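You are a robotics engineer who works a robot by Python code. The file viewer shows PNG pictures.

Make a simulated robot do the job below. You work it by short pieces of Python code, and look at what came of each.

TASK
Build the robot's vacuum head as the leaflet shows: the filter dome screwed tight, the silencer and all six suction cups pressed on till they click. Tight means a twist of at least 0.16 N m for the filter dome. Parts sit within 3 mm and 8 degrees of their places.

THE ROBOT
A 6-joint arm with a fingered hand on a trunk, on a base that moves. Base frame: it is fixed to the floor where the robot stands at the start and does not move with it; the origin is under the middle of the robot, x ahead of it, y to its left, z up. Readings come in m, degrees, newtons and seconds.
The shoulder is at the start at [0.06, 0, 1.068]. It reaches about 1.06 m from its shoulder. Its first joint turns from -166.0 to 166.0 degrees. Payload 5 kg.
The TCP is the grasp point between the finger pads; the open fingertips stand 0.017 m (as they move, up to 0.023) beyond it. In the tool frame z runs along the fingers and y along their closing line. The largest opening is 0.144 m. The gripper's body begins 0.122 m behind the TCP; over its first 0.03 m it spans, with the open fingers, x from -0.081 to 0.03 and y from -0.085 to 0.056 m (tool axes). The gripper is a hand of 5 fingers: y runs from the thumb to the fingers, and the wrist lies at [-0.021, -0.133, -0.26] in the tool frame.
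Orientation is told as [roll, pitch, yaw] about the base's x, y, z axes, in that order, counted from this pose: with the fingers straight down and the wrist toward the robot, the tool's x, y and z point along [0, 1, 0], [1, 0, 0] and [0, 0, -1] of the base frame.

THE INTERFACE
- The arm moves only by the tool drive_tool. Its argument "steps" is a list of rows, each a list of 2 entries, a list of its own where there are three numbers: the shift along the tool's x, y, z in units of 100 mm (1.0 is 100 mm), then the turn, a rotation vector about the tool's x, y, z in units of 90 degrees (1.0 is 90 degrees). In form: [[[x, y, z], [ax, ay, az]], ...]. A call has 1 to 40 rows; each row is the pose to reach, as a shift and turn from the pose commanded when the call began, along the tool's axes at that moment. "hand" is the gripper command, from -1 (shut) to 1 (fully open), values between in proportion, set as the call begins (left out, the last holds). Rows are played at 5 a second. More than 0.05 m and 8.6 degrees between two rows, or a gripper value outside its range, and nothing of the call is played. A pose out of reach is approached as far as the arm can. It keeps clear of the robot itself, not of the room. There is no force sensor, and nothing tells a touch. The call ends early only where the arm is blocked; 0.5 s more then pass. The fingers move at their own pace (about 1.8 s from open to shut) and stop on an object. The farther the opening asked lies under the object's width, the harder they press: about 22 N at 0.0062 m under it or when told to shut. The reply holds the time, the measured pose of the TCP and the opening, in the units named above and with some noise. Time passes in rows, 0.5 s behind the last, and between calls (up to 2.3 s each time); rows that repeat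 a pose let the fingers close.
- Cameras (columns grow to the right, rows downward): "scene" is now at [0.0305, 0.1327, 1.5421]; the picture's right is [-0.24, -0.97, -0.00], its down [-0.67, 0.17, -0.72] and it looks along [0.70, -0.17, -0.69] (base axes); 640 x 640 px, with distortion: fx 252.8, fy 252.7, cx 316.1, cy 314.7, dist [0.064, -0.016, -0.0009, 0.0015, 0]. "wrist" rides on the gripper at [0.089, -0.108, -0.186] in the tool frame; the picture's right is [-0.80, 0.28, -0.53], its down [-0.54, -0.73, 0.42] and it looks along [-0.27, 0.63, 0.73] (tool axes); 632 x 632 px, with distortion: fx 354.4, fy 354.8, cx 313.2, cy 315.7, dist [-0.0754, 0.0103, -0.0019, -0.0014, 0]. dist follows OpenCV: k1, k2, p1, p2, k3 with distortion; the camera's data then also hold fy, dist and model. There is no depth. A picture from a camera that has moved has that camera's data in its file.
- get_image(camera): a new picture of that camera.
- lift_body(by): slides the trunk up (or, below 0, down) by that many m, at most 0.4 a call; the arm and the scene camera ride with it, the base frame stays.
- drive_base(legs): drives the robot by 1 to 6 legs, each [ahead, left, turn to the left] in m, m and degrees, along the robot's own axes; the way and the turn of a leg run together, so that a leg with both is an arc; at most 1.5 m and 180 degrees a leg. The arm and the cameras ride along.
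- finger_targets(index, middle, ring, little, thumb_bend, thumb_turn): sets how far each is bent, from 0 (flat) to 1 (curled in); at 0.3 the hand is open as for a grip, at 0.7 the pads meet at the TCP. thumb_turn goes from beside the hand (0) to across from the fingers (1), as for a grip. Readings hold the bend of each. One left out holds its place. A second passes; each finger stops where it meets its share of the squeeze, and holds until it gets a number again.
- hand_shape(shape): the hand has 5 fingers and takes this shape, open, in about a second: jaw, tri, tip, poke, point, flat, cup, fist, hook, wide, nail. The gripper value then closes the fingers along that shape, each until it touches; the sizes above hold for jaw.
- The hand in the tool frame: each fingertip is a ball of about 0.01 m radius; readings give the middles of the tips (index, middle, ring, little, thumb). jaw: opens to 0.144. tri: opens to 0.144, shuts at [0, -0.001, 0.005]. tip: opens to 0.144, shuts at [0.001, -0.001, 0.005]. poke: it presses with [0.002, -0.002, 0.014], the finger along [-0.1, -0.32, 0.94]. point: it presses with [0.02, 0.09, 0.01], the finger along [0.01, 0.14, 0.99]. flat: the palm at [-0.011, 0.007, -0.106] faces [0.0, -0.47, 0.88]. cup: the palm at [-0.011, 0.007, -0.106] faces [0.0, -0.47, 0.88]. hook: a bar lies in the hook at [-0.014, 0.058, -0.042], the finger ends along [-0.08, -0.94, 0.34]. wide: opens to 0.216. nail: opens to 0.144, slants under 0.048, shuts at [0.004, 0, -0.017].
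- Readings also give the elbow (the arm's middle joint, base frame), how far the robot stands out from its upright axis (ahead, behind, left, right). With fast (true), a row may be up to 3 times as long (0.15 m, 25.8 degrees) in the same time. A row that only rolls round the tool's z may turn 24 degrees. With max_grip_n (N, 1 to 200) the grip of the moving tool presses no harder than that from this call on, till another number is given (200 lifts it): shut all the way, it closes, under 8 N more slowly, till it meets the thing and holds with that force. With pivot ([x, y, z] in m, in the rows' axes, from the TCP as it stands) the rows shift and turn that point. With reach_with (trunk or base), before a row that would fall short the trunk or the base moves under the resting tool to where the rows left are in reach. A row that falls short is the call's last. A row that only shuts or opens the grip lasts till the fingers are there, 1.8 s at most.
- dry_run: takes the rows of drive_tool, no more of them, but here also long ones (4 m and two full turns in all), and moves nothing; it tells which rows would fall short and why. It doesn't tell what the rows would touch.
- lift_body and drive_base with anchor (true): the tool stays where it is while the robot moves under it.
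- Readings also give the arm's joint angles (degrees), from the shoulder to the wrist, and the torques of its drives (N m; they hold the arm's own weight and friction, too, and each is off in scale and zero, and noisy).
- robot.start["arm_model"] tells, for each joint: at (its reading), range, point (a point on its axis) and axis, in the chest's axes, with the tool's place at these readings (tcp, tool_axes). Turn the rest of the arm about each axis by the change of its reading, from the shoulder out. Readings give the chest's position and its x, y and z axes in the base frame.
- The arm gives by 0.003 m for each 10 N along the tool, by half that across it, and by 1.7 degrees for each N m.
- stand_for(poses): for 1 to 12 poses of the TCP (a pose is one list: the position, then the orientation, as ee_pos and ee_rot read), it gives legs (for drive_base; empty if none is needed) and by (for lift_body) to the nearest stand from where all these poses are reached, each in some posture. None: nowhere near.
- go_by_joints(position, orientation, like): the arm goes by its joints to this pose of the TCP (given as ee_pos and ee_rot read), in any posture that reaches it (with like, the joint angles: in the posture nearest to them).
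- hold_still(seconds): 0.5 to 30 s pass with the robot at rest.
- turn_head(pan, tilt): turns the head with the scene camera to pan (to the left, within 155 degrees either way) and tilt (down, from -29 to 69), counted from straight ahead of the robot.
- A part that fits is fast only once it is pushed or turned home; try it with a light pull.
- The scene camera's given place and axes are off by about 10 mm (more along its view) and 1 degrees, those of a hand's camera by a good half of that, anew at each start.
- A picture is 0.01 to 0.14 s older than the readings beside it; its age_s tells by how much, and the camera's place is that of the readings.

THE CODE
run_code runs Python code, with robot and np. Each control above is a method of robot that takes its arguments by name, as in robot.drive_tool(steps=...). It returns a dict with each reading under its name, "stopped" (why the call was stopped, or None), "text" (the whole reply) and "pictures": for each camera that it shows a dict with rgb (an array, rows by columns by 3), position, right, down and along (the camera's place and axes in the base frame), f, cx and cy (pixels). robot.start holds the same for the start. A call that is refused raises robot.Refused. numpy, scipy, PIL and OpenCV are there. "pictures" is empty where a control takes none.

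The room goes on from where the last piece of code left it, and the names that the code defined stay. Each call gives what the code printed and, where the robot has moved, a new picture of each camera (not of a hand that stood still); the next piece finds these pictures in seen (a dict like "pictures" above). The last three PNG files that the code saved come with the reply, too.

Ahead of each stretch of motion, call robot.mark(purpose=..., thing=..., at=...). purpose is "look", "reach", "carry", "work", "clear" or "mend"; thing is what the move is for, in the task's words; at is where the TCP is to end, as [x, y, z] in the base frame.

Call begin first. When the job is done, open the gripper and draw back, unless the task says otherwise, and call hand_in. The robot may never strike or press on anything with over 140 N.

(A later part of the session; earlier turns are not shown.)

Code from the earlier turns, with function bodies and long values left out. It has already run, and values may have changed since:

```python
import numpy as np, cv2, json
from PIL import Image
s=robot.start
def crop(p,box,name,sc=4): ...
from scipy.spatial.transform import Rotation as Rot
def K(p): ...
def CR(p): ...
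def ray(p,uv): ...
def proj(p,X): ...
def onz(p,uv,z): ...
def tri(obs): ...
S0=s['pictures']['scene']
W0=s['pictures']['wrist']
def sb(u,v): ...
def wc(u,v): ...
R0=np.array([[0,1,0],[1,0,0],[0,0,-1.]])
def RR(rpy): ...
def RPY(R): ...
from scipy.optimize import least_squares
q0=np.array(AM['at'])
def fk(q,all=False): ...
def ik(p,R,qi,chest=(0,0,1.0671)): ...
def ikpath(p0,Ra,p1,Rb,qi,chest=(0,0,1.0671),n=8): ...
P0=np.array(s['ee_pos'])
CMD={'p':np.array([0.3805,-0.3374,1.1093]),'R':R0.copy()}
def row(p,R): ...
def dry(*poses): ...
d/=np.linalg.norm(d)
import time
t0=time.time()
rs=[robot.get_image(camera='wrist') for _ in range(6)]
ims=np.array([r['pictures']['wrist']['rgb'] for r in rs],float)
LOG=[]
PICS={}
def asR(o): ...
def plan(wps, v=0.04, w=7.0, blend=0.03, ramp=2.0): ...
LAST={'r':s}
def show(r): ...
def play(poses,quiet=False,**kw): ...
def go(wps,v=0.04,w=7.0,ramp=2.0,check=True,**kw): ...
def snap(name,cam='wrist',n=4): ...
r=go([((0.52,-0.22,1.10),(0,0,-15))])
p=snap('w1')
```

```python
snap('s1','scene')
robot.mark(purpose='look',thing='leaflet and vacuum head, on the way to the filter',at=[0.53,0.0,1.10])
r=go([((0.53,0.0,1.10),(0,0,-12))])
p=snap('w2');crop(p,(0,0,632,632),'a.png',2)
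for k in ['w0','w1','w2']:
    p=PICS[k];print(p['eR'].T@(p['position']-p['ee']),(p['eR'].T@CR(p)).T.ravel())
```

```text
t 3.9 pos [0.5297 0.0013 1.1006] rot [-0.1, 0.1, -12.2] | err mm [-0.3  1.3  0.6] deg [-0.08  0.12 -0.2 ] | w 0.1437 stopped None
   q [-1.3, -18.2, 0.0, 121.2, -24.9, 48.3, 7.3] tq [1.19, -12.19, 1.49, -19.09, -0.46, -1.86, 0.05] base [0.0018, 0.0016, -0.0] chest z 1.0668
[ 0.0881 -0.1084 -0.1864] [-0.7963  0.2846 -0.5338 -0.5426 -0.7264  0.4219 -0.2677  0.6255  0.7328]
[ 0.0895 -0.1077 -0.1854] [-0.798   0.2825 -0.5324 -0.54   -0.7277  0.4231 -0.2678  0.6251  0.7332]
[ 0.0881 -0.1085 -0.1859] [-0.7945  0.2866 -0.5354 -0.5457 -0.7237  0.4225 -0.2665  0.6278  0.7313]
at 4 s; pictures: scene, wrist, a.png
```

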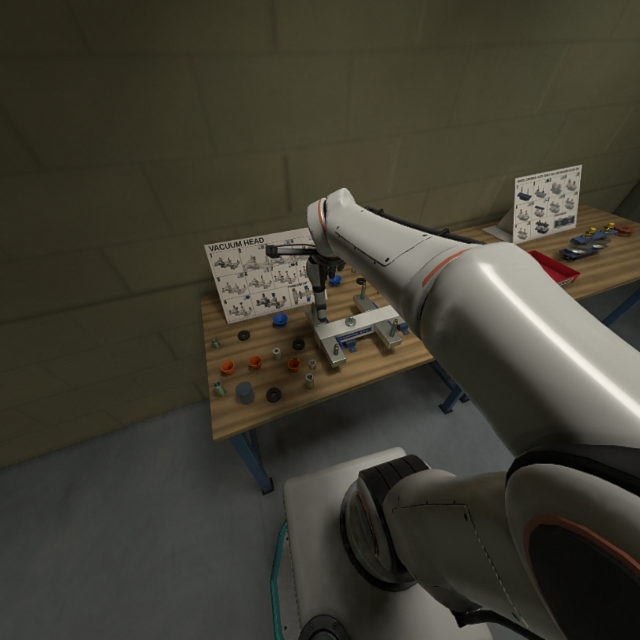

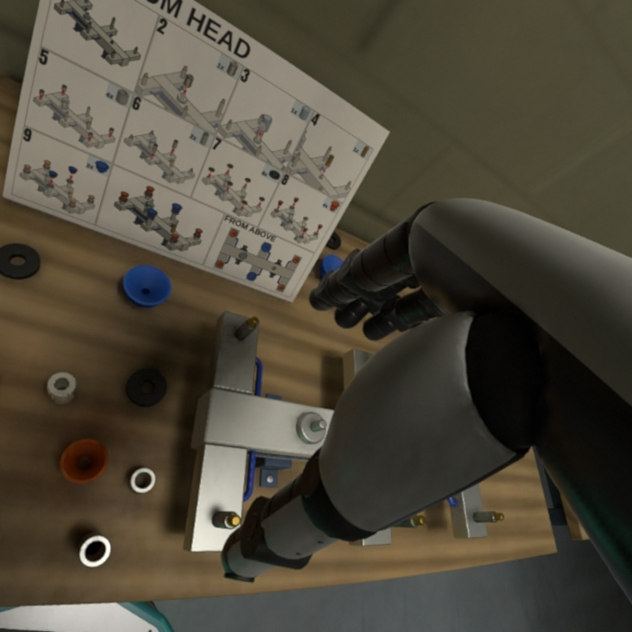

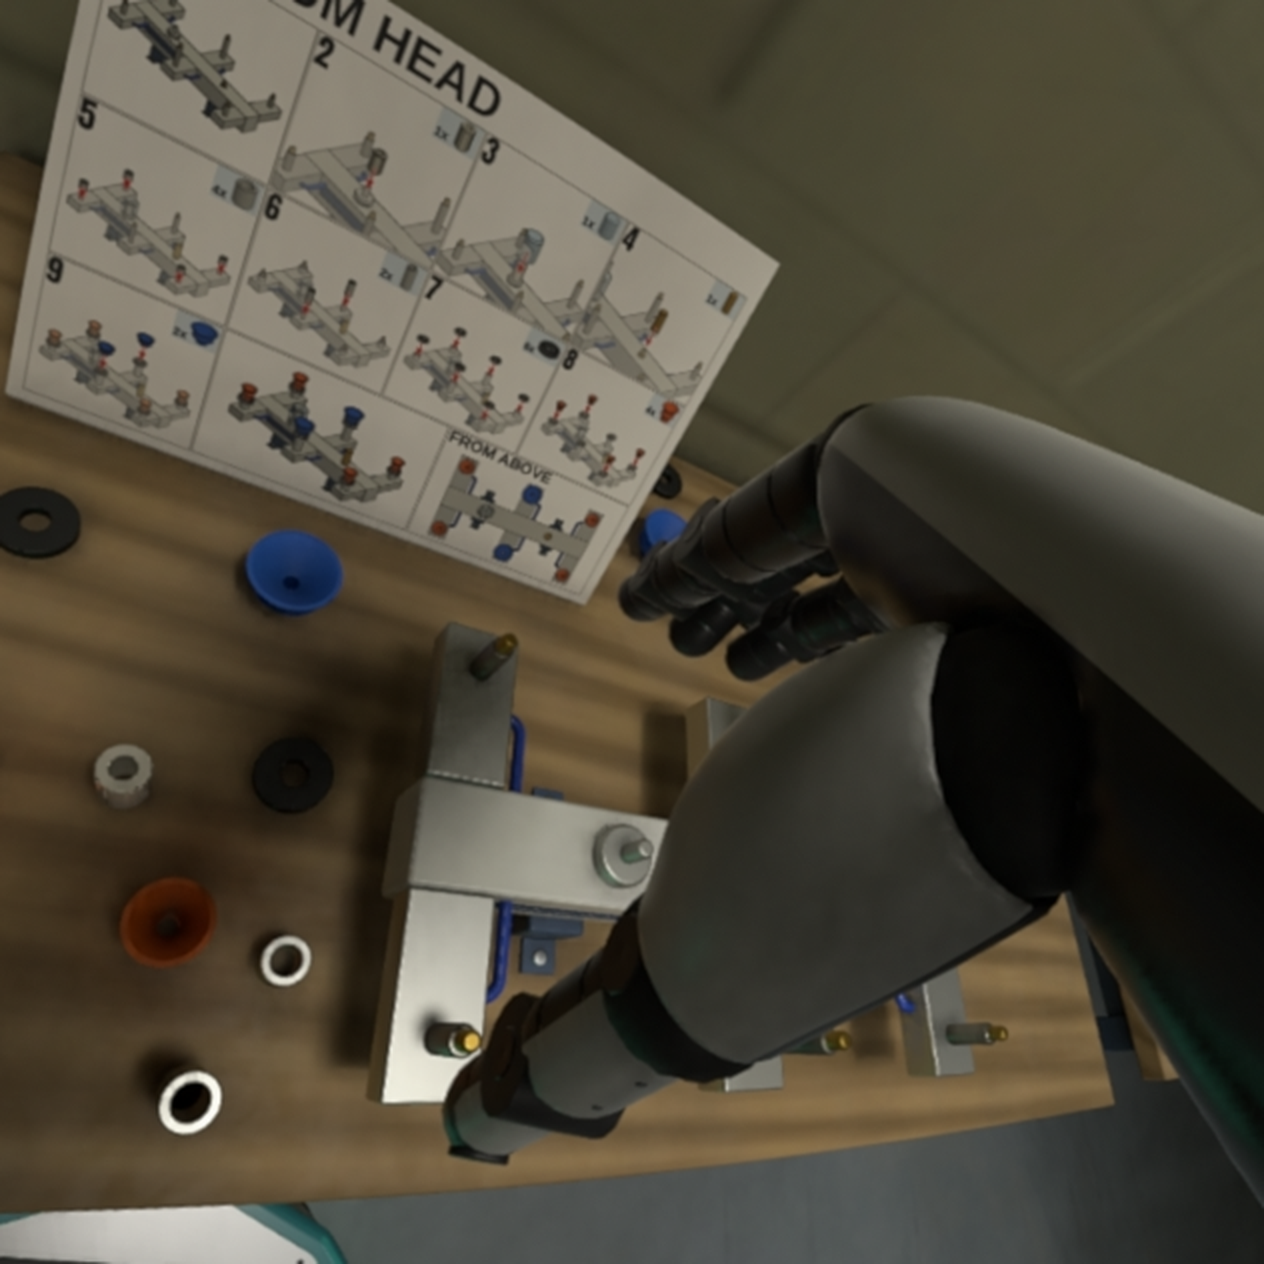

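```python
snap('s2','scene')
p=snap('w2',n=10)
def und(p,uv): return cv2.undistortPointsIter(np.array(uv,float).reshape(-1,1,2),K(p),np.array(p['dist'],float),None,None,(3,50,1e-9)).reshape(-1,2)
def dist(p,n): return cv2.projectPoints(np.c_[n,np.ones(len(n))],np.zeros(3),np.zeros(3),K(p),np.array(p['dist'],float))[0].reshape(-1,2)
BL=onz(p,(3,197),.87);BR=onz(p,(292,301),.87);print(BL,BR)
o,d=ray(p,(389,132)); e=(BR-BL)/np.linalg.norm(BR-BL); TR=o+d*((BR-o)@e)/(d@e);print(TR)
Wd,H=1500,1050
u,v=np.meshgrid(np.linspace(0,1,Wd),np.linspace(1,0,H))
X=BL+u[...,None]*(BR-BL)+v[...,None]*(TR-BR)
uv=proj(p,X.reshape(-1,3)).reshape(H,Wd,2).astype(np.float32)
im=cv2.remap(p['rgb'],uv[...,0],uv[...,1],cv2.INTER_LANCZOS4)
Image.fromarray(np.clip(im*1.6,0,255).astype(np.uint8)).save('a.png')
```

```text
[0.7283 0.3104 0.87  ] [ 0.768  -0.0725  0.87  ]
[ 0.9006 -0.0588  1.1098]
at 4 s; pictures: a.png
```

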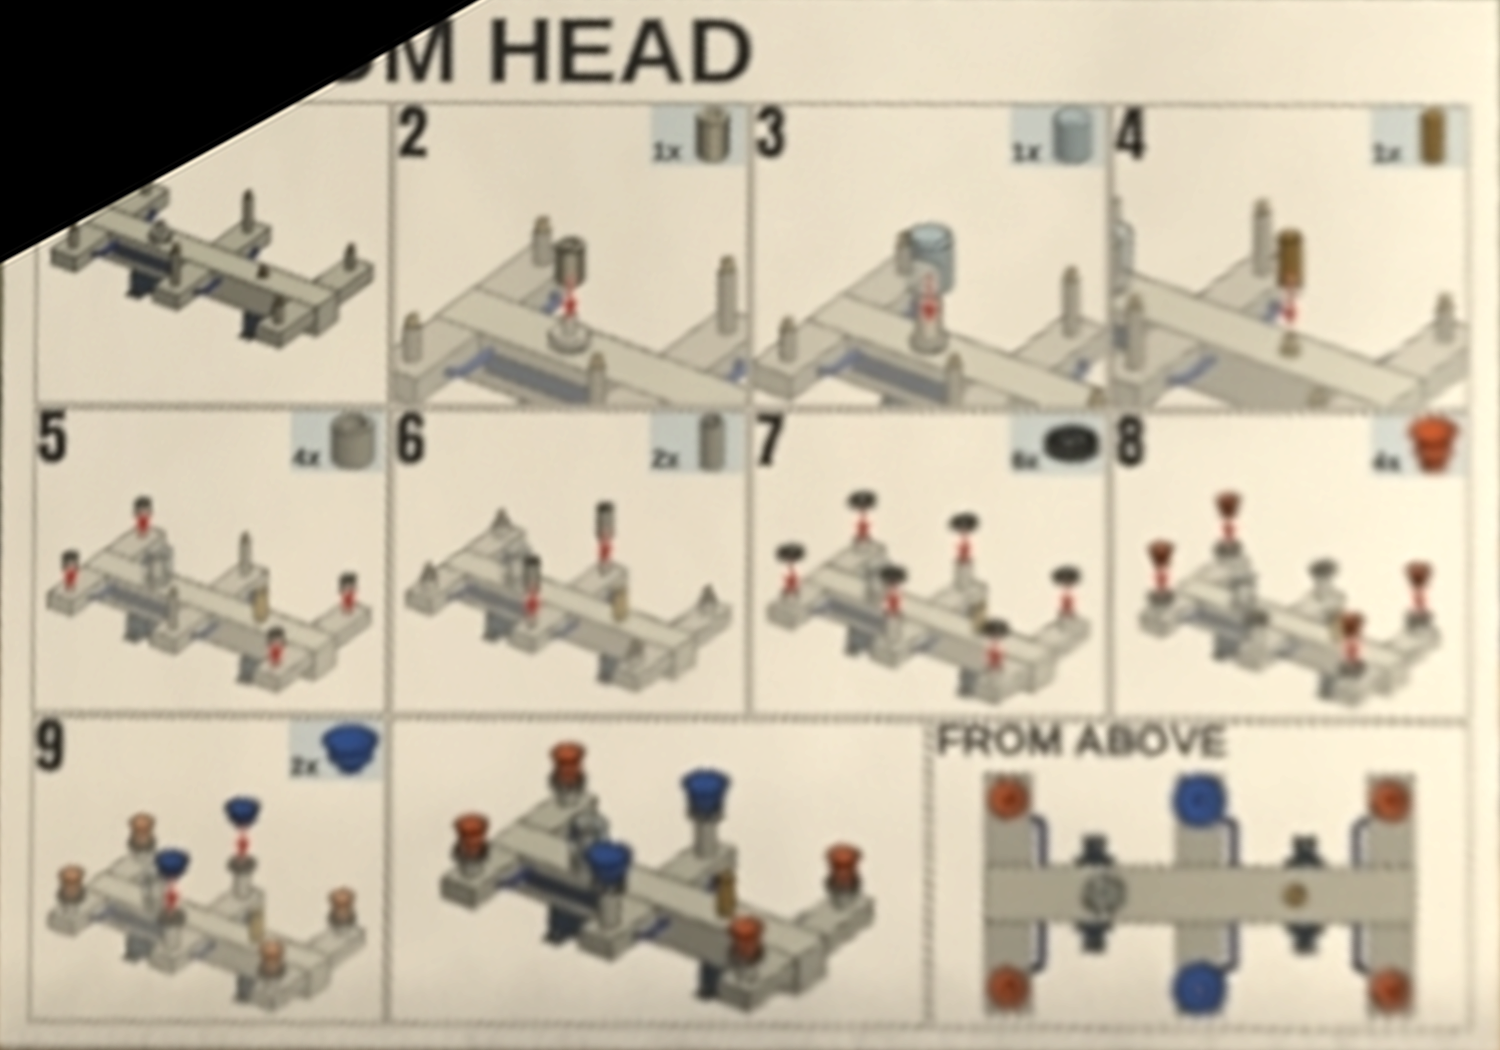

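```python
print(onz(PICS['w2'],(61.5,383),.895),onz(PICS['w2'],(61.5,392),.87))
robot.mark(purpose='reach',thing='filter',at=[0.535,0.16,0.99])
r=robot.hand_shape(shape='tri');LAST['r']=r;print(r['fingertips'],r['bend'])
r=go([((0.535,0.14,1.06),(0,0,10)),((0.535,0.16,0.99),(0,0,15))],hand=-0.3)
print(r['fingertips'],r['bend'])
p=snap('w3');crop(p,(0,0,632,632),'a.png',2)
```

```text
[0.5424 0.1584 0.895 ] [0.5403 0.1577 0.87  ]
[[0.0121, 0.0811, 0.005], [-0.0132, 0.0819, 0.0056], [-0.0358, -0.0099, -0.0747], [-0.0524, -0.0129, -0.0807], [-0.0004, -0.0827, 0.0036]] [0.31, 0.3, 0.94, 0.93, 0.31, 0.97]
t 7.8 pos [0.5361 0.1612 0.9901] rot [0.1, 0.1, 14.9] | err mm [1.1 1.2 0.1] deg [ 0.07  0.12 -0.1 ] | w 0.051 stopped None
   q [-16.5, -7.3, 0.0, 127.6, -8.9, 26.3, -3.4] tq [1.23, -16.52, 1.62, -18.08, 0.15, -1.76, 0.09] base [0.0018, 0.0016, -0.0] chest z 1.0668
[[0.0122, 0.0352, 0.0052], [-0.0117, 0.0354, 0.0045], [-0.0347, -0.0098, -0.0778], [-0.0514, -0.0115, -0.0881], [0.0001, -0.0371, 0.004]] [0.56, 0.56, 0.95, 0.96, 0.56, 1.0]
at 8 s; pictures: scene, wrist, a.png
```

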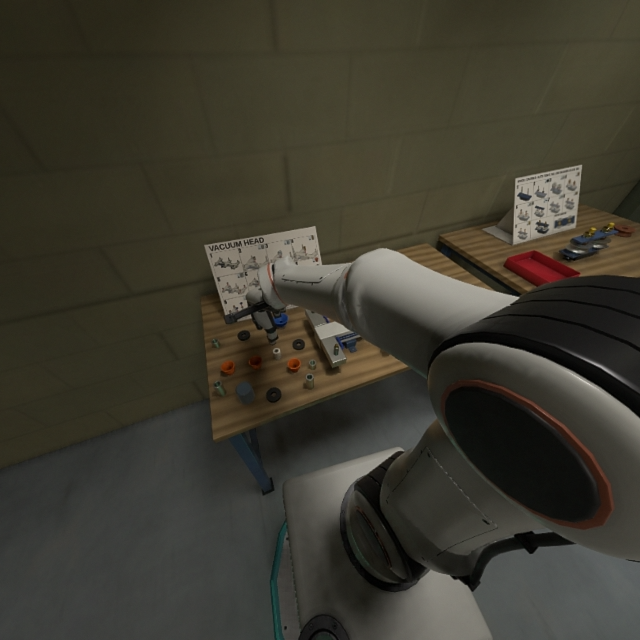

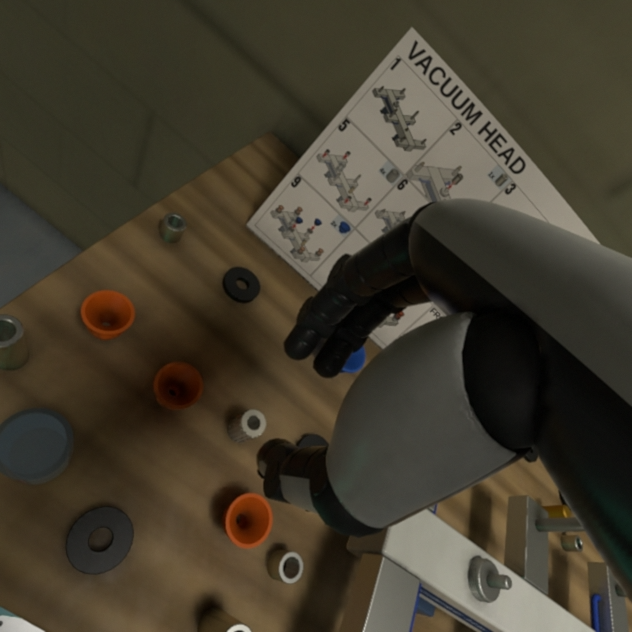

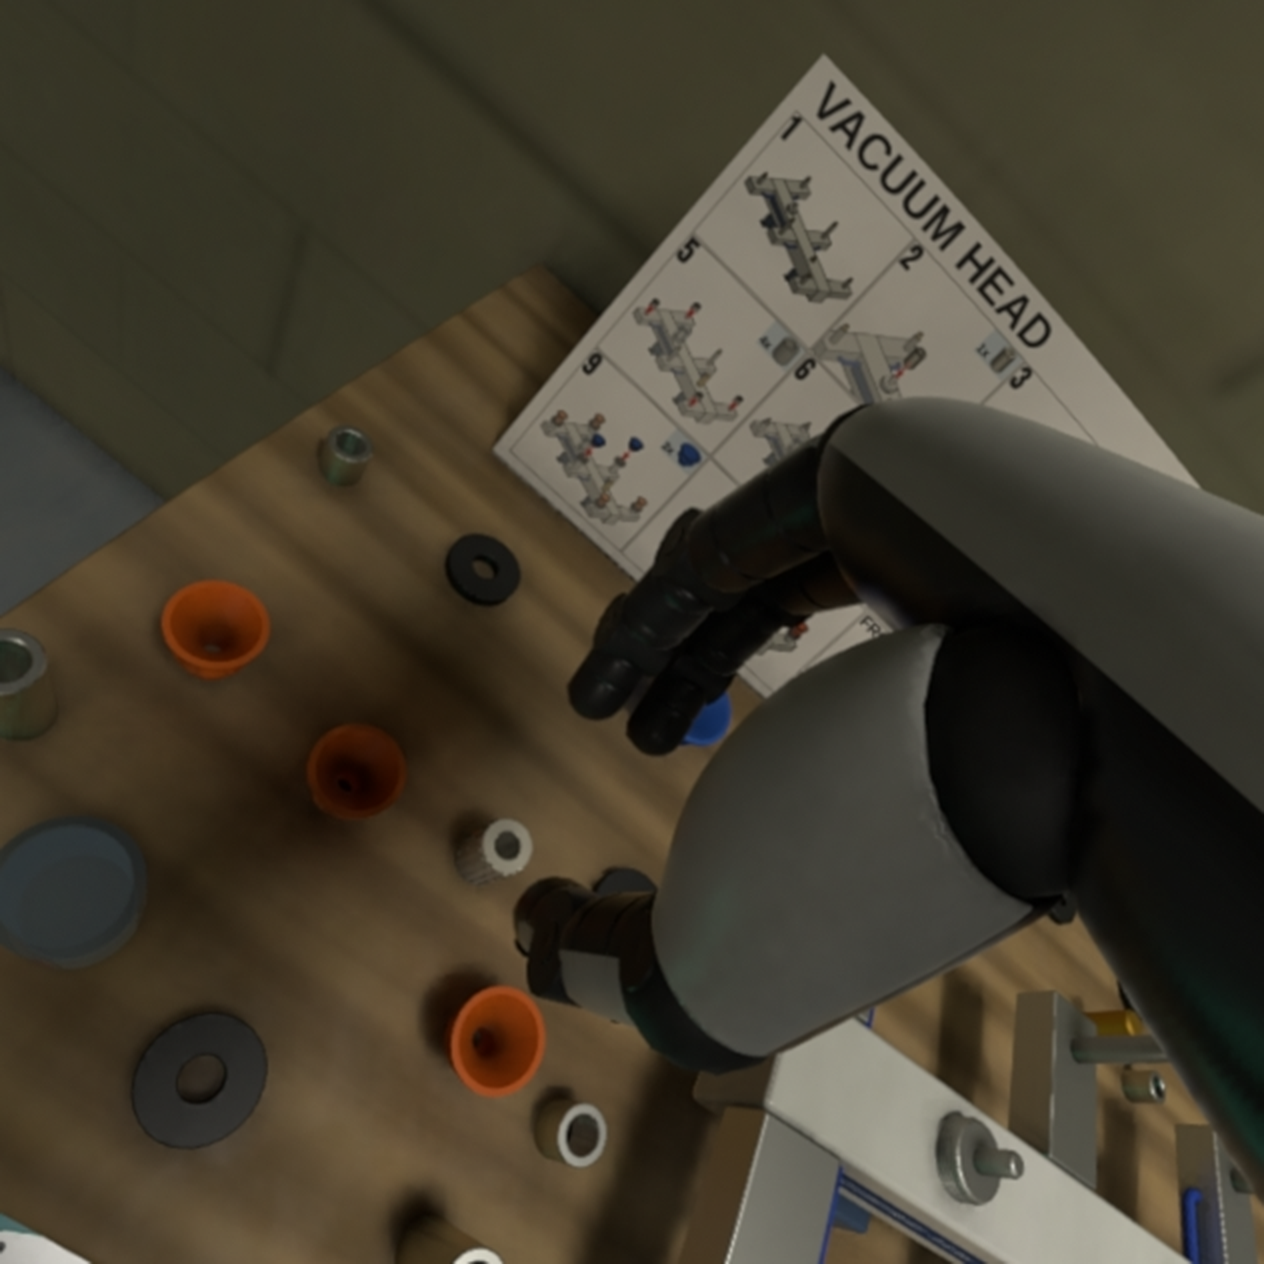

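```python
from PIL import ImageDraw
def view(p,box,sc,name=None,curves=[],pts=[],gain=1.0,gamma=1.0,grid=False):
    x0,y0,x1,y1=[int(b) for b in box]
    a=np.clip((p['rgb']/255.*gain),0,1)**gamma
    im=Image.fromarray((a*255).astype(np.uint8)).crop((x0,y0,x1,y1));im=im.resize((im.width*sc,im.height*sc),Image.BICUBIC)
    d=ImageDraw.Draw(im);T=lambda uv:((np.array(uv)-[x0,y0]+.5)*sc-.5)
    for c in curves:
        col='lime'
        if isinstance(c,tuple): c,col=c
        for q in T(c): d.point((round(q[0]),round(q[1])),fill=col)
    for q in pts:
        q=T(q);d.line([q[0]-4,q[1],q[0]+4,q[1]],fill='red');d.line([q[0],q[1]-4,q[0],q[1]+4],fill='red')
    if grid:
        for x in range((x0//10+1)*10,x1,10):
            X=T((x,0))[0];d.line([X,0,X,6],fill='yellow');d.text((X-8,7),str(x),fill='yellow')
        for y in range((y0//10+1)*10,y1,10):
            Y=T((0,y))[1];d.line([0,Y,6,Y],fill='yellow');d.text((8,Y-5),str(y),fill='yellow')
    if name: im.save(name)
    return im
def circ(c,r,n=120,ax=(0,0,1)):
    ax=np.array(ax,float);ax/=np.linalg.norm(ax);a=np.cross([0,1,0],ax);a/=np.linalg.norm(a);b=np.cross(ax,a)
    t=np.linspace(0,2*np.pi,n,endpoint=False);return np.array(c)+r*(np.cos(t)[:,None]*a+np.sin(t)[:,None]*b)
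def ball(p,c,r=0.01): return proj(p,circ(c,r,120,np.array(c)-p['position']))
def tile(ims,name,cols=None):
    cols=cols or len(ims);w=max(i.width for i in ims);h=max(i.height for i in ims);rows=-(-len(ims)//cols)
    o=Image.new('RGB',(w*cols,h*rows))
    for k,i in enumerate(ims): o.paste(i,((k%cols)*w,(k//cols)*h))
    o.save(name)
p=PICS['w3'];tp=p['ee']+p['tips']@p['eR'].T
a=view(p,(240,300,380,500),5,curves=[ball(p,t) for t in tp],pts=proj(p,tp),gamma=.55,grid=True)
p=PICS['w2'];tp=p['ee']+p['tips']@p['eR'].T
b=view(p,(280,240,420,360),5,curves=[ball(p,t) for t in tp],pts=proj(p,tp),gamma=.55,grid=True)
tile([a,b],'a.png')
def h(u,v): return ((u+.5)/2-.5,(v+.5)/2-.5)
OBS={'stud':{'w0':wc(370,588),'w1':h(238,714),'w2':h(642,848),'w3':h(1015,1164)},
'FL':{'w0':wc(265,296),'w1':h(58,460),'w2':h(511,641)},
'NM':{'w0':wc(534,848),'w1':h(466,949),'w2':h(843,1041)},
'FM':{'w0':wc(722,514),'w1':h(492,549)},
'NR':{'w0':wc(983,1116),'w2':h(1002,1033)},
'nip':{'w0':wc(805,851),'w1':h(599,783)},
'leafBR':{'w0':wc(558,497),'w1':h(309,477),'w2':h(584,604)},
'leafTR':{'w1':h(465,32),'w2':h(779,264)},
'leafBL':{'w2':h(6,394),'w3':h(494,450)},
'w1':{'w0':wc(772,430),'w1':h(444,352)},'w2':{'w0':wc(857,615),'w1':h(545,497)},
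'w4':{'w2':h(34,518),'w3':h(484,567)},'filt':{'w2':h(123,767),'w3':h(507,846)},
'ss2':{'w2':h(286,960),'w3':h(582,1134)},'o3':{'w2':h(168,921),'w3':h(497,1041)},
'ss3':{'w0':wc(905,529),'w1':h(561,414)},'bolt1':{'w0':wc(255,820),'w1':h(176,868),'w2':h(540,957)},'bolt2':{'w0':wc(708,1038),'w1':h(543,896)},
'tabNR':{'w1':h(991,1048),'w2':h(1113,1104)},'b1':{'w0':wc(94,272),'w2':h(294,570)}}
for k,o in OBS.items(): print(k,*tri([(PICS[v],uv) for v,uv in o.items()]))
```

```text
stud [ 0.5628 -0.1044  0.9452] [0.0031, 0.0029, 0.0034, 0.0042]
FL [0.6512 0.0071 0.9561] [0.0026, 0.0008, 0.0023]
NM [ 0.4786 -0.2176  0.9827] [0.0023, 0.0018, 0.0023]
FM [ 0.6821 -0.192   0.9795] [0.0006, 0.0006]
NR [ 0.5044 -0.4205  0.9518] [0.0013, 0.0013]
nip [ 0.5936 -0.3062  0.9211] [0.0007, 0.0007]
leafBR [ 0.7949 -0.0882  0.8312] [0.002, 0.0007, 0.0016]
leafTR [ 0.942  -0.0742  1.0938] [0.0005, 0.0005]
leafBL [0.7467 0.3224 0.8406] [0.0025, 0.0025]
w1 [ 0.9979 -0.1501  0.8251] [0.0007, 0.0007]
w2 [ 0.8855 -0.2748  0.8229] [0.0007, 0.0007]
w4 [0.6737 0.2675 0.8402] [0.0035, 0.0035]
filt [0.544 0.159 0.875] [0.0036, 0.0036]
ss2 [0.4766 0.053  0.8635] [0.0031, 0.0031]
o3 [0.4804 0.1122 0.8749] [0.0036, 0.0036]
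ss3 [ 0.9769 -0.2692  0.8419] [0.0003, 0.0003]
bolt1 [ 0.5126 -0.1016  0.8298] [0.0032, 0.002, 0.003]
bolt2 [ 0.5421 -0.3245  0.8201] [0.0007, 0.0007]
tabNR [ 0.475  -0.8173  0.8281] [0.0013, 0.0013]
b1 [0.6981 0.1284 0.8603] [0.002, 0.002]
at 8 s; pictures: a.png
```

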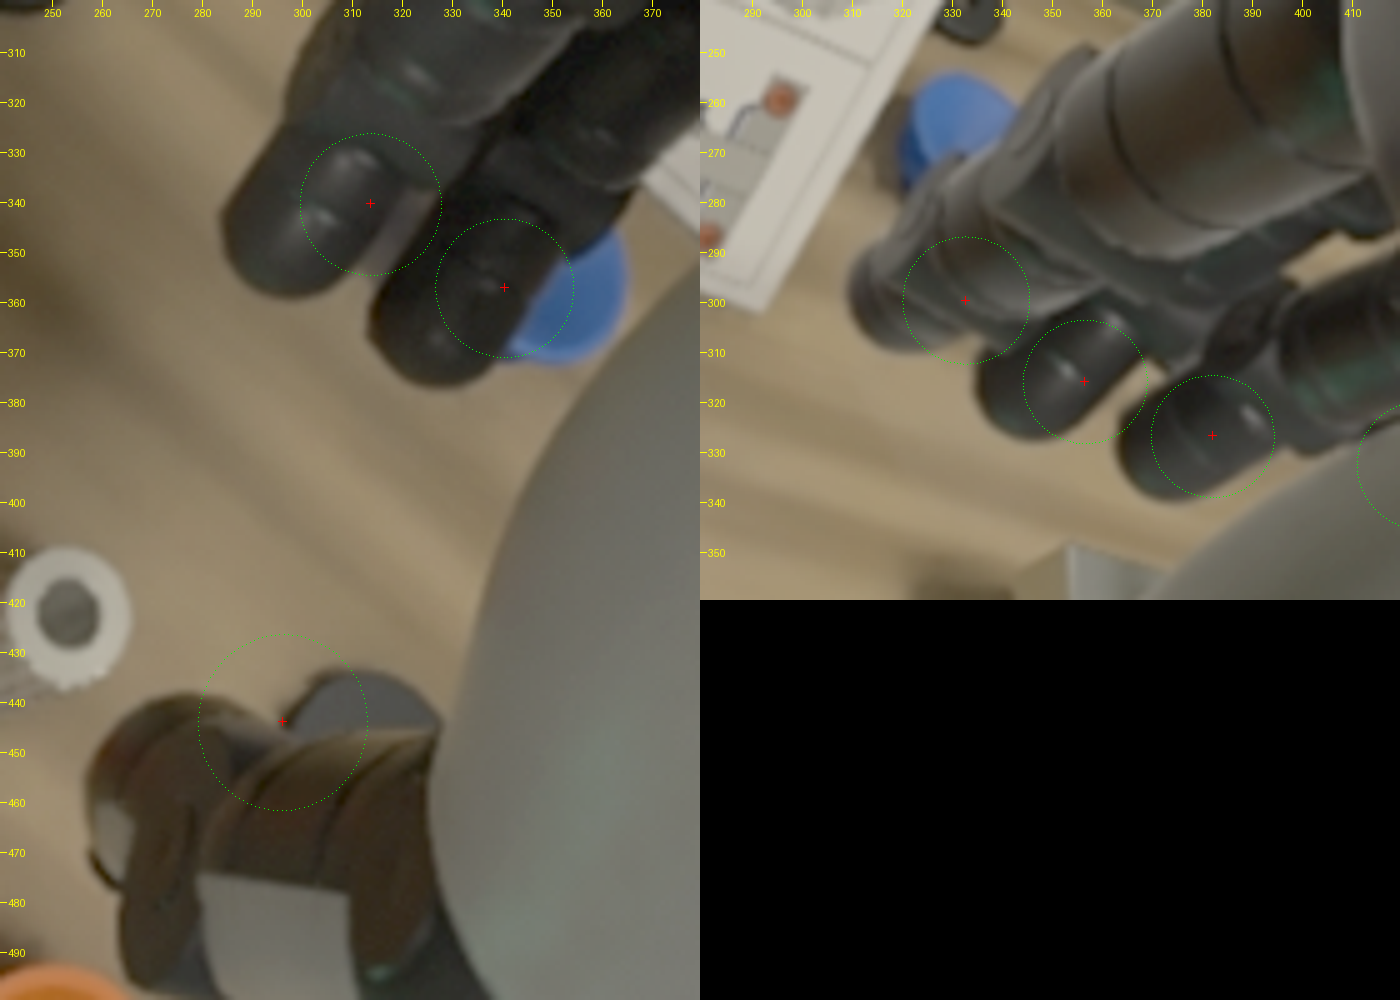

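```python
def orth(M):
    U,_,Vt=np.linalg.svd(M);return U@Vt
rel=[(PICS[k]['eR'].T@(PICS[k]['position']-PICS[k]['ee']),PICS[k]['eR'].T@CR(PICS[k])) for k in ['w0','w1','w2','w3']]
tn=np.mean([a for a,b in rel],0);Rn=orth(np.mean([b for a,b in rel],0));print(tn,Rn.T)
def toolpose(p):
    R=orth(CR(p.get('raw',p)))@Rn.T;return np.array(p.get('raw',p)['position'])-R@tn,R
HE=np.zeros(6)
def cal(p,he=None,dv=None):
    he=HE if he is None else he
    t,R=toolpose(p)
    if dv is not None: t=t+dv[:3];R=Rot.from_rotvec(dv[3:]).as_matrix()@R
    q=dict(p);q['raw']=p.get('raw',p);Rc=R@Rot.from_rotvec(he[3:]).as_matrix()@Rn
    q['position']=t+R@(tn+he[:3]);q['right'],q['down'],q['along']=Rc.T;q['T']=t;q['TR']=R;return q
FT=[('w3',0,(297.7,344.8)),('w3',1,(326.8,363.2)),('w3',4,(274.5,456)),('w2',0,(322,298)),('w2',1,(347.3,315.5)),('w2',2,(375.8,328.3))]
def bundle(OBS,FT,sp=0.0004,sr=0.1,sft=1.5,spx=0.5,verbose=True):
    views=sorted({v for o in OBS.values() for v in o});keys=list(OBS)
    X0=np.array([tri([(cal(PICS[v]),uv) for v,uv in OBS[k].items()])[0] for k in keys])
    idx={v:[i for i,k in enumerate(keys) if v in OBS[k]] for v in views}
    uvs={v:np.array([OBS[keys[i]][v] for i in idx[v]]) for v in views}
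    nv=len(views)
    def f(x,parts=False):
        he=x[:6];dv=x[6:6+6*nv].reshape(nv,6);X=x[6+6*nv:].reshape(-1,3);r=[]
        for j,v in enumerate(views): r.append(((proj(cal(PICS[v],he,dv[j]),X[idx[v]])-uvs[v])/spx).ravel())
        ft=[]
        for v,i,uv in FT:
            c=cal(PICS[v],he);ft.append((proj(c,c['T']+c['TR']@PICS[v]['tips'][i])[0]-uv)/sft)
        pr=np.r_[(dv[:,:3]/sp).ravel(),(dv[:,3:]/np.radians(sr)).ravel(),he[:3]/.008,he[3:]/np.radians(1)]
        if parts: return r,ft,pr
        return np.concatenate(r+ft+[pr])
    res=least_squares(f,np.r_[HE,np.zeros(6*nv),X0.ravel()],x_scale=0.001,loss='soft_l1',f_scale=2)
    x=res.x;r,ft,pr=f(x,True);cov=np.linalg.inv(res.jac.T@res.jac)
    if verbose:
        print('he mm',x[:3]*1e3,'deg',np.degrees(x[3:6]),'sd',np.sqrt(np.diag(cov)[:3])*1e3,np.degrees(np.sqrt(np.diag(cov)[3:6])))
        print('rms px',{v:round(float(np.sqrt(np.mean(a**2))*spx),2) for v,a in zip(views,r)});print('ft',(np.array(ft)*sft).round(1).tolist())
        dv=x[6:6+6*nv].reshape(nv,6)
        for v,d in zip(views,dv): print(v,(d[:3]*1e3).round(2),np.degrees(d[3:]).round(2))
    return x[:6],dict(zip(views,x[6:6+6*nv].reshape(nv,6))),dict(zip(keys,x[6+6*nv:].reshape(-1,3)))
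he,DV,PTS=bundle(OBS,[])
HE,DV,PTS=bundle(OBS,FT)
for k,v in PTS.items(): print(k,v)
for k in ['w0','w1','w2','w3']:
    t,R=toolpose(PICS[k]);print(k,(t-PICS[k]['cp'])*1e3,np.degrees(Rot.from_matrix(R@PICS[k]['cR'].T).as_rotvec()))
```

```text
[ 0.0886 -0.1085 -0.1858] [[-0.796   0.2849 -0.534 ]
 [-0.5432 -0.7254  0.4227]
 [-0.267   0.6266  0.7322]]
he mm [-13.4939  16.5272   0.2424] deg [0.1349 0.2365 0.3466] sd [1.9443 3.9402 8.    ] [0.3304 0.1462 0.1575]
rms px {'w0': 0.26, 'w1': 0.22, 'w2': 0.26, 'w3': 0.15}
ft []
w0 [ 0.1   0.05 -0.1 ] [ 0.02 -0.   -0.07]
w1 [-0.12 -0.12  0.14] [-0.02 -0.    0.09]
w2 [0.01 0.05 0.03] [-0.    0.    0.01]
w3 [ 0.    0.02 -0.06] [ 0.    0.02 -0.02]
he mm [-12.6433  15.3094   6.9146] deg [0.1497 0.2577 0.257 ] sd [0.8943 1.5527 1.6901] [0.2478 0.1446 0.1325]
rms px {'w0': 0.27, 'w1': 0.22, 'w2': 0.26, 'w3': 0.16}
ft [[-0.1, -0.8], [0.2, -1.5], [1.1, 2.1], [-0.8, 0.7], [-0.3, 0.3], [-1.3, -1.1]]
w0 [ 0.22  0.01 -0.05] [ 0.02 -0.02 -0.09]
w1 [-0.15 -0.12  0.12] [-0.03  0.    0.08]
w2 [-0.14  0.01 -0.02] [-0.01  0.03 -0.01]
w3 [ 0.06  0.09 -0.06] [ 0.03  0.   -0.02]
stud [ 0.5769 -0.1179  0.9356]
FL [ 0.6621 -0.0082  0.9512]
NM [ 0.4894 -0.2302  0.9782]
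FM [ 0.6883 -0.2064  0.9784]
NR [ 0.5143 -0.4302  0.9466]
nip [ 0.6004 -0.3171  0.9214]
leafBR [ 0.8043 -0.103   0.8265]
leafTR [ 0.9535 -0.0912  1.0856]
leafBL [0.7645 0.3125 0.8295]
w1 [ 1.0015 -0.166   0.8237]
w2 [ 0.8887 -0.288   0.8225]
w4 [0.6915 0.2578 0.8277]
filt [0.5614 0.1481 0.8579]
ss2 [0.492  0.0387 0.8439]
o3 [0.4963 0.0996 0.8553]
ss3 [ 0.9798 -0.2832  0.8401]
bolt1 [ 0.5236 -0.1147  0.8268]
bolt2 [ 0.55   -0.3345  0.8226]
tabNR [ 0.4831 -0.8443  0.8099]
b1 [0.7095 0.1128 0.8569]
w0 [ 0.0479 -0.7065  0.5374] [-0.0078  0.0594 -0.0576]
w1 [2.5239 0.4123 0.2233] [-0.2795  0.1203 -0.0973]
w2 [0.046  0.7688 0.9221] [-0.1701  0.0921 -0.0515]
w3 [ 0.3533  1.2114 -0.1865] [0.0807 0.0644 0.0064]
at 8 s; pictures: none, as the robot has not moved
```

```python
def C(v): return cal(PICS[v],HE,DV.get(v))
def gray(p): return p['rgb'].astype(np.float32)@np.array([.3,.5,.2],np.float32)
def samp(g,uv): 
    uv=uv.astype(np.float32);return cv2.remap(g,uv[...,0],uv[...,1],cv2.INTER_CUBIC,borderValue=0)
def handmask(p):
    m=np.zeros((632,632),np.uint8)
    cv2.fillPoly(m,[np.array([(632,245),(470,190),(420,195),(335,250),(275,335),(300,385),(245,440),(215,560),(225,590),(320,560),(400,530),(530,470),(632,632)])],1);return m
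HM=handmask(None)
def leafpatches(views,step=0.03,hw=0.016):
    BL,BR,TR=PTS['leafBL'],PTS['leafBR'],PTS['leafTR'];e1=(BR-BL);L1=np.linalg.norm(e1);e1/=L1;e2=TR-BR;e2-=e1*(e2@e1);L2=np.linalg.norm(e2);e2/=L2
    res=0.0006;n=int(hw/res);a,b=np.meshgrid(np.arange(-n-8,n+9)*res,np.arange(-n-8,n+9)*res)
    out={};cs={v:C(v) for v in views};gs={v:gray(PICS[v]) for v in views}
    for i,x in enumerate(np.arange(.025,L1-.02,step)):
        for j,y in enumerate(np.arange(.025,L2-.02,step)):
            X=BL+e1*x+e2*y;G=X+a[...,None]*e1+b[...,None]*e2;P={}
            for v in views:
                if (X-cs[v]['position'])@cs[v]['along']<.1: continue
                uv=proj(cs[v],G.reshape(-1,3)).reshape(G.shape[:2]+(2,))
                if uv.min()<3 or uv.max()>628 or HM[uv[...,1].astype(int),uv[...,0].astype(int)].any(): continue
                P[v]=cv2.GaussianBlur(samp(gs[v],uv),(0,0),1.5)
            if len(P)<2: continue
            ref='w2' if 'w2' in P else list(P)[0];T=P[ref][8:-8,8:-8]
            gy,gx=np.gradient(T);ev=np.linalg.eigvalsh(np.array([[np.mean(gx*gx),np.mean(gx*gy)],[np.mean(gx*gy),np.mean(gy*gy)]]))
            if ev[0]<1.0: continue
            o={ref:tuple(proj(cs[ref],X)[0])}
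            for v in P:
                if v==ref: continue
                m=cv2.matchTemplate(P[v],T,cv2.TM_CCOEFF_NORMED);_,mx,_,(u,w_)=cv2.minMaxLoc(m)
                if mx<.9 or not(0<u<16 and 0<w_<16): continue
                try: cc,Wm=cv2.findTransformECC(T,P[v],np.array([[1,0,u],[0,1,w_]],np.float32),cv2.MOTION_TRANSLATION,(3,50,1e-5),None,1)
                except Exception: continue
                o[v]=tuple(proj(cs[v],X+(Wm[0,2]-8)*res*e1+(Wm[1,2]-8)*res*e2)[0])
            if len(o)>1: out[f'L{i}_{j}']=o
    return out
LO=leafpatches(['w0','w1','w2','w3']);print(len(LO),[sum(v in o for o in LO.values()) for v in ['w0','w1','w2','w3']])
ims=[]
for k in ['stud','FL','NM','FM','NR','nip','bolt1','w4','filt','ss2']:
    for v in ['w0','w1','w2','w3']:
        if v in OBS[k]:
            u,w_=OBS[k][v];ims.append(view(PICS[v],(u-19,w_-19,u+19,w_+19),6,pts=[(u,w_)],gamma=.7))
tile(ims,'a.png',6)
```

```text
68 [38, 35, 68, 23]
at 8 s; pictures: a.png
```

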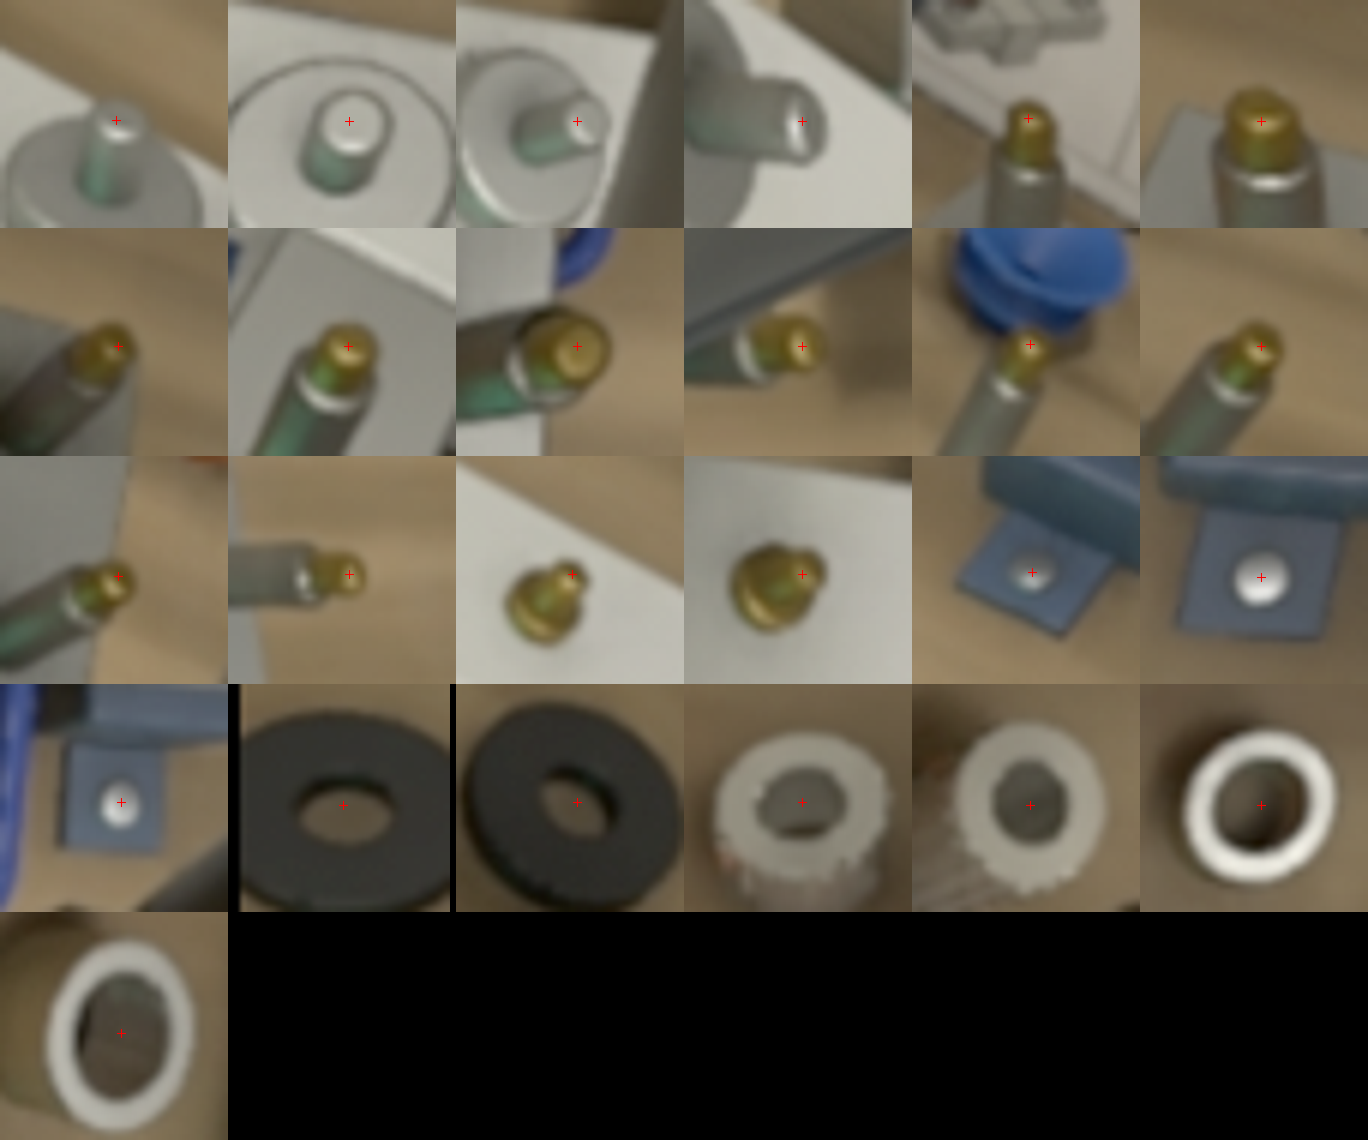

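```python
from scipy.sparse import lil_matrix
def fproj(pos,Rc,X,p,fs=1.0):
    Xc=(X-pos)@Rc;x=Xc[:,0]/Xc[:,2];y=Xc[:,1]/Xc[:,2];k1,k2,p1,p2,k3=p['dist'];r2=x*x+y*y;d=1+k1*r2+k2*r2*r2
    return np.c_[p['f']*fs*(x*d+2*p1*x*y+p2*(r2+2*x*x))+p['cx'],p['fy']*fs*(y*d+p1*(r2+2*y*y)+2*p2*x*y)+p['cy']]
def rv2(v): return cv2.Rodrigues(np.array(v,float))[0]
def meanpose(p):
    t,R=toolpose(p)
    return (t+p['ee'])/2,orth(R+p['eR'])
def cal(p,he=None,dv=None):
    he=HE if he is None else he
    p=p.get('raw',p);t,R=meanpose(p)
    if dv is not None: t=t+dv[:3];R=rv2(dv[3:])@R
    q=dict(p);q['raw']=p;Rc=R@rv2(he[3:])@Rn
    q['position']=t+R@(tn+he[:3]);q['right'],q['down'],q['along']=Rc.T;q['T']=t;q['TR']=R;return q
def bundle(OBS,FT,EQ=[],sp=0.0004,sr=0.1,sft=1.5,sf=1e-5,verbose=True,extra=None):
    views=sorted({v for o in OBS.values() for v in o});keys=list(OBS);ki={k:i for i,k in enumerate(keys)}
    cs={v:C(v) for v in views}
    X0=np.array([tri([(cs[v],uv) for v,uv in OBS[k].items()])[0] if len(OBS[k])>1 else PTS[k] for k in keys])
    idx={v:[i for i,k in enumerate(keys) if v in OBS[k]] for v in views}
    uvs={v:np.array([OBS[keys[i]][v] for i in idx[v]]) for v in views}
    sg={v:np.array([[0.25 if keys[i][0] in 'LT' and keys[i][1].isdigit() else 0.5] for i in idx[v]]) for v in views}
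    MP={v:meanpose(PICS[v]) for v in views};nv=len(views);p=PICS['w0']
    fX=np.array([PICS[v]['tips'][i] for v,i,uv in FT]).reshape(-1,3);fuv=np.array([uv for v,i,uv in FT]).reshape(-1,2)
    def f(x,parts=False):
        he=x[:6];fs=1+x[6];dv=x[7:7+6*nv].reshape(nv,6);X=x[7+6*nv:].reshape(-1,3);r=[]
        Rh=rv2(he[3:])@Rn;th=tn+he[:3]
        for j,v in enumerate(views):
            t,R=MP[v];t=t+dv[j,:3];R=rv2(dv[j,3:])@R
            r.append(((fproj(t+R@th,R@Rh,X[idx[v]],p,fs)-uvs[v])/sg[v]).ravel())
        ft=((fproj(th,Rh,fX,p,fs)-fuv)/sft).ravel()
        eq=np.array([(X[ki[a],2]-X[ki[b],2])/.0003 for g in EQ for a,b in zip(g[:-1],g[1:])])
        pr=np.r_[(dv[:,:3]/sp).ravel(),(dv[:,3:]/np.radians(sr)).ravel(),he[:3]/.012,he[3:]/np.radians(1),x[6]/sf]
        ex=extra(lambda k:X[ki[k]]) if extra else np.zeros(0)
        if parts: return r,ft,eq,pr
        return np.concatenate(r+[ft,eq,pr,ex])
    res=least_squares(f,np.r_[HE,0,np.concatenate([DV.get(v,np.zeros(6)) for v in views]),X0.ravel()],x_scale=0.001,loss='soft_l1',f_scale=2,max_nfev=25)
    x=res.x;r,ft,eq,pr=f(x,True);sd=np.sqrt(np.diag(np.linalg.inv(res.jac.T@res.jac)))
    dv=x[7:7+6*nv].reshape(nv,6)
    if verbose:
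        print('cost',round(res.cost,1),'he mm',(x[:3]*1e3).round(1),'deg',np.degrees(x[3:6]).round(2),'f',x[6].round(4),'sd',(sd[:3]*1e3).round(1),np.degrees(sd[3:6]).round(2),sd[6].round(4))
        print('rms sig',{v:round(float(np.sqrt(np.mean(a**2))),2) for v,a in zip(views,r)});print('ft',(ft*sft).round(1).tolist(),'eq',(eq*.3).round(1))
        for v,d in zip(views,dv): print(' ',v,(d[:3]*1e3).round(2),np.degrees(d[3:]).round(2))
    return x[:6],dict(zip(views,dv)),dict(zip(keys,x[7+6*nv:].reshape(-1,3)))
OBS['stud']['w2']=(OBS['stud']['w2'][0]+.8,OBS['stud']['w2'][1]-.2);OBS['stud']['w3']=(OBS['stud']['w3'][0]+.8,OBS['stud']['w3'][1])
OBS['stud']['w1']=(OBS['stud']['w1'][0]+.5,OBS['stud']['w1'][1])
EQ=[['w1','w2','w4'],['bolt1','bolt2'],['FL','NR'],['FM','NM'],['ss2','ss3'],['leafBL','leafBR']]
t0=time.time()
_=bundle({**OBS,**LO},FT,[]);print(time.time()-t0)
_=bundle({**OBS,**LO},FT,EQ,sf=.03)
HE,DV,PTS=bundle({**OBS,**LO},FT,EQ)
for k in OBS: print(k,PTS[k])
```

```text
cost 18.2 he mm [-11.7  16.3   7.2] deg [0.27 0.09 0.46] f 0.0 sd [0.8 1.4 1.7] [0.21 0.11 0.11] 0.0
rms sig {'w0': 0.28, 'w1': 0.25, 'w2': 0.23, 'w3': 0.21}
ft [-0.0, -0.5, 0.3, -1.3, 1.4, 2.8, -0.9, 0.6, -0.3, 0.2, -1.3, -1.2] eq []
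  w0 [ 0.21  0.05 -0.03] [ 0.03 -0.02 -0.04]
  w1 [-0.19 -0.04  0.  ] [ 0.01  0.03 -0.05]
  w2 [ 0.06 -0.16  0.25] [-0.02 -0.01  0.04]
  w3 [-0.08  0.15 -0.22] [-0.01 -0.    0.  ]
2.7999041080474854
cost 19.1 he mm [-11.5  16.4   7.3] deg [0.27 0.05 0.49] f 0.0004 sd [0.9 1.7 2. ] [0.18 0.1  0.11] 0.0047
rms sig {'w0': 0.26, 'w1': 0.25, 'w2': 0.25, 'w3': 0.21}
ft [-0.1, -0.5, 0.3, -1.3, 1.4, 3.0, -0.9, 0.5, -0.3, 0.2, -1.3, -1.2] eq [ 0. -0.  0.  0. -0.  0.  0.]
  w0 [ 0.26  0.08 -0.03] [ 0.04 -0.05 -0.02]
  w1 [-0.24 -0.07  0.09] [ 0.01  0.01 -0.04]
  w2 [ 0.07 -0.14  0.29] [-0.04 -0.01  0.03]
  w3 [-0.09  0.13 -0.36] [-0.02  0.04 -0.  ]
cost 19.1 he mm [-11.6  16.5   7.4] deg [0.27 0.05 0.49] f 0.0 sd [0.8 1.4 1.5] [0.18 0.1  0.11] 0.0
rms sig {'w0': 0.26, 'w1': 0.25, 'w2': 0.25, 'w3': 0.21}
ft [-0.1, -0.5, 0.3, -1.3, 1.4, 3.0, -0.9, 0.5, -0.3, 0.2, -1.3, -1.2] eq [ 0. -0.  0.  0. -0.  0.  0.]
  w0 [ 0.26  0.08 -0.04] [ 0.03 -0.04 -0.03]
  w1 [-0.25 -0.07  0.1 ] [ 0.01  0.01 -0.04]
  w2 [ 0.08 -0.14  0.28] [-0.04 -0.01  0.03]
  w3 [-0.09  0.13 -0.36] [-0.02  0.04 -0.  ]
stud [ 0.5766 -0.1194  0.9361]
FL [ 0.6631 -0.0094  0.9492]
NM [ 0.4889 -0.2307  0.9786]
FM [ 0.6871 -0.2076  0.9786]
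NR [ 0.5123 -0.4289  0.9492]
nip [ 0.5989 -0.3176  0.9228]
leafBR [ 0.8035 -0.1052  0.8259]
leafTR [ 0.9547 -0.0936  1.0838]
leafBL [0.7671 0.3114 0.8259]
w1 [ 0.9967 -0.1689  0.8254]
w2 [ 0.8838 -0.2895  0.8254]
w4 [0.693  0.2566 0.8254]
filt [0.5621 0.1473 0.8565]
ss2 [0.492  0.0381 0.8434]
o3 [0.4966 0.0991 0.8544]
ss3 [ 0.9731 -0.2848  0.8434]
bolt1 [ 0.5233 -0.116   0.826 ]
bolt2 [ 0.5479 -0.3346  0.826 ]
tabNR [ 0.4793 -0.8454  0.8119]
b1 [0.7108 0.1114 0.8545]
at 8 s; pictures: none, as the robot has not moved
```

```python
from scipy.ndimage import map_coordinates
def P2(c,X): return fproj(c['position'],CR(c),np.atleast_2d(X),c)
def basis(ax,cen,cam):
    ax=np.array(ax,float)/np.linalg.norm(ax);d=cam-cen;a=d-ax*(d@ax);D=np.linalg.norm(a);a/=D;return ax,a,np.cross(ax,a),D
def outline(c,base,els,ax=(0,0,1),n=48):
    # els: ('c',h,r,a0,a1): arc, angle 0 = toward the camera ; ('s',h0,h1,r[,r1]): the two side lines
    ax,a,b,D=basis(ax,np.array(base),c['position']);P=[];Q=[]
    for e in els:
        if e[0]=='c':
            a0,a1=(e[3],e[4]) if len(e)>3 else (0,360);t=np.radians(np.linspace(a0,a1,max(4,int(n*(a1-a0)/360)),endpoint=False)+180/n)
            f=lambda t:base+ax*e[1]+e[2]*(np.cos(t)[:,None]*a+np.sin(t)[:,None]*b);P.append(f(t));Q.append(f(t+.01))
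        else:
            t=np.arccos(min(.99,e[3]/D));hs=np.linspace(e[1],e[2],10)[1:-1]
            for sg in ((1,-1) if len(e)<5 else e[4]):
                X=base+hs[:,None]*ax+e[3]*(np.cos(t)*a+sg*np.sin(t)*b);P.append(X);Q.append(X+ax*1e-4)
    u=P2(c,np.vstack(P));t=P2(c,np.vstack(Q))-u;t/=np.linalg.norm(t,axis=1)[:,None]+1e-12
    return u,np.c_[t[:,1],-t[:,0]]
def edges(c,u,nr,R):
    if 'sm' not in c['raw']: c['raw']['sm']=cv2.GaussianBlur(np.sqrt(c['rgb'].astype(np.float32)/255)*255,(0,0),.6)
    im=c['raw']['sm'];ss=np.arange(-R-.5,R+.51,.25);G=u[:,None]+ss[None,:,None]*nr[:,None]
    pr=samp(im,G);g=np.linalg.norm(pr[:,4:]-pr[:,:-4],axis=2);s2=ss[2:-2]
    gw=g*np.exp(-.5*(s2/(R*1.0))**2);k=gw.argmax(1);k=np.clip(k,1,g.shape[1]-2);i=np.arange(len(u))
    for _ in range(3):
        k=np.clip(k+np.where(g[i,k+1]>g[i,k],1,np.where(g[i,k-1]>g[i,k],-1,0)),1,g.shape[1]-2)
    y0,y1,y2=g[i,k-1],g[i,k],g[i,k+1];ok=(y1>=y0)&(y1>=y2)&(y1>2)&(u.min(1)>3)&(u.max(1)<628)
    off=s2[k]+.25*np.clip(.5*(y0-y2)/(y0-2*y1+y2-1e-6),-1,1)
    return u+off[:,None]*nr,np.where(ok,np.minimum(1,y1/10),0)
def fit(cams,model,x0,free=None,Rs=(4,3,2,1.5),prior=None):
    x=np.array(x0,float);free=list(range(len(x))) if free is None else free
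    for R in Rs:
        E=[]
        for c in cams:
            u,nr=outline(c,*model(x));e,w=edges(c,u,nr,R);E.append((e,nr,w))
        def f(y):
            z=x.copy();z[free]=y
            r=[((outline(c,*model(z))[0]-e)*nr).sum(1)*w for c,(e,nr,w) in zip(cams,E)]
            return np.concatenate(r+[(y-np.array(x0)[free])/(0.02 if prior is None else np.array(prior))])
        res=least_squares(f,x[free],loss='cauchy',f_scale=max(.4,R/4),x_scale=.001);x[free]=res.x
    return x,float(np.median(np.abs(res.fun)))
def fview(c,model,x,hw=35,sc=5,gamma=.7):
    u,_=outline(c,*model(x),n=90);m=(u.min(0)+u.max(0))/2
    return view(c,(m[0]-hw,m[1]-hw,m[0]+hw,m[1]+hw),sc,curves=[u],gamma=gamma)
# x: X,Y,ztop,ro,ri,h
tube=lambda x:(x[:3],[('c',0,x[3]),('c',0,x[4]),('s',0,-x[5],x[3]),('c',-x[5],x[3],-80,80)])
ringtop=lambda x:(x[:3],[('c',0,x[3]),('c',0,x[4])])
rim=lambda x:(x[:3],[('c',0,x[3])])
washer=lambda x:(x[:3],[('c',0,x[3],90,270),('c',-x[5],x[3],-85,85),('c',0,x[4],-60,60),('c',-x[5],x[4],120,240)])
ims=[];F={}
for k,vs,m,x0 in [('filt',['w2','w3'],tube,[*PTS['filt'],.012,.006,.033]),('ss2',['w2','w3'],tube,[*PTS['ss2'],.0095,.0065,.021]),('w4',['w2','w3'],washer,[*PTS['w4']+[0,0,.001],.019,.0065,.004]),('o3',['w2','w3'],rim,[*PTS['o3'],.018]),('b1',['w0','w2'],rim,[*PTS['b1'],.026]),('w2',['w0','w1'],washer,[*PTS['w2']+[0,0,.001],.019,.0065,.004])]:
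    cs=[C(v) for v in vs];x,e=fit(cs,m,x0);F[k]=x;print(k,(x*1e3).round(1),round(e,2));ims+=[fview(c,m,x) for c in cs]
tile(ims,'a.png',4)
```

```text
filt [562.  147.4 856.8  12.6   6.4  37. ] 0.18
ss2 [491.8  38.2 844.4   8.    8.1  36.9] 0.16
w4 [692.  255.9 827.2  22.8   8.    6.3] 0.09
o3 [497.1  98.8 855.2  17.8] 0.1
b1 [711.3 110.8 854.7  29.3] 0.18
w2 [ 884.9 -290.2  826.7   22.2    8.2    6.5] 0.07
at 8 s; pictures: a.png
```

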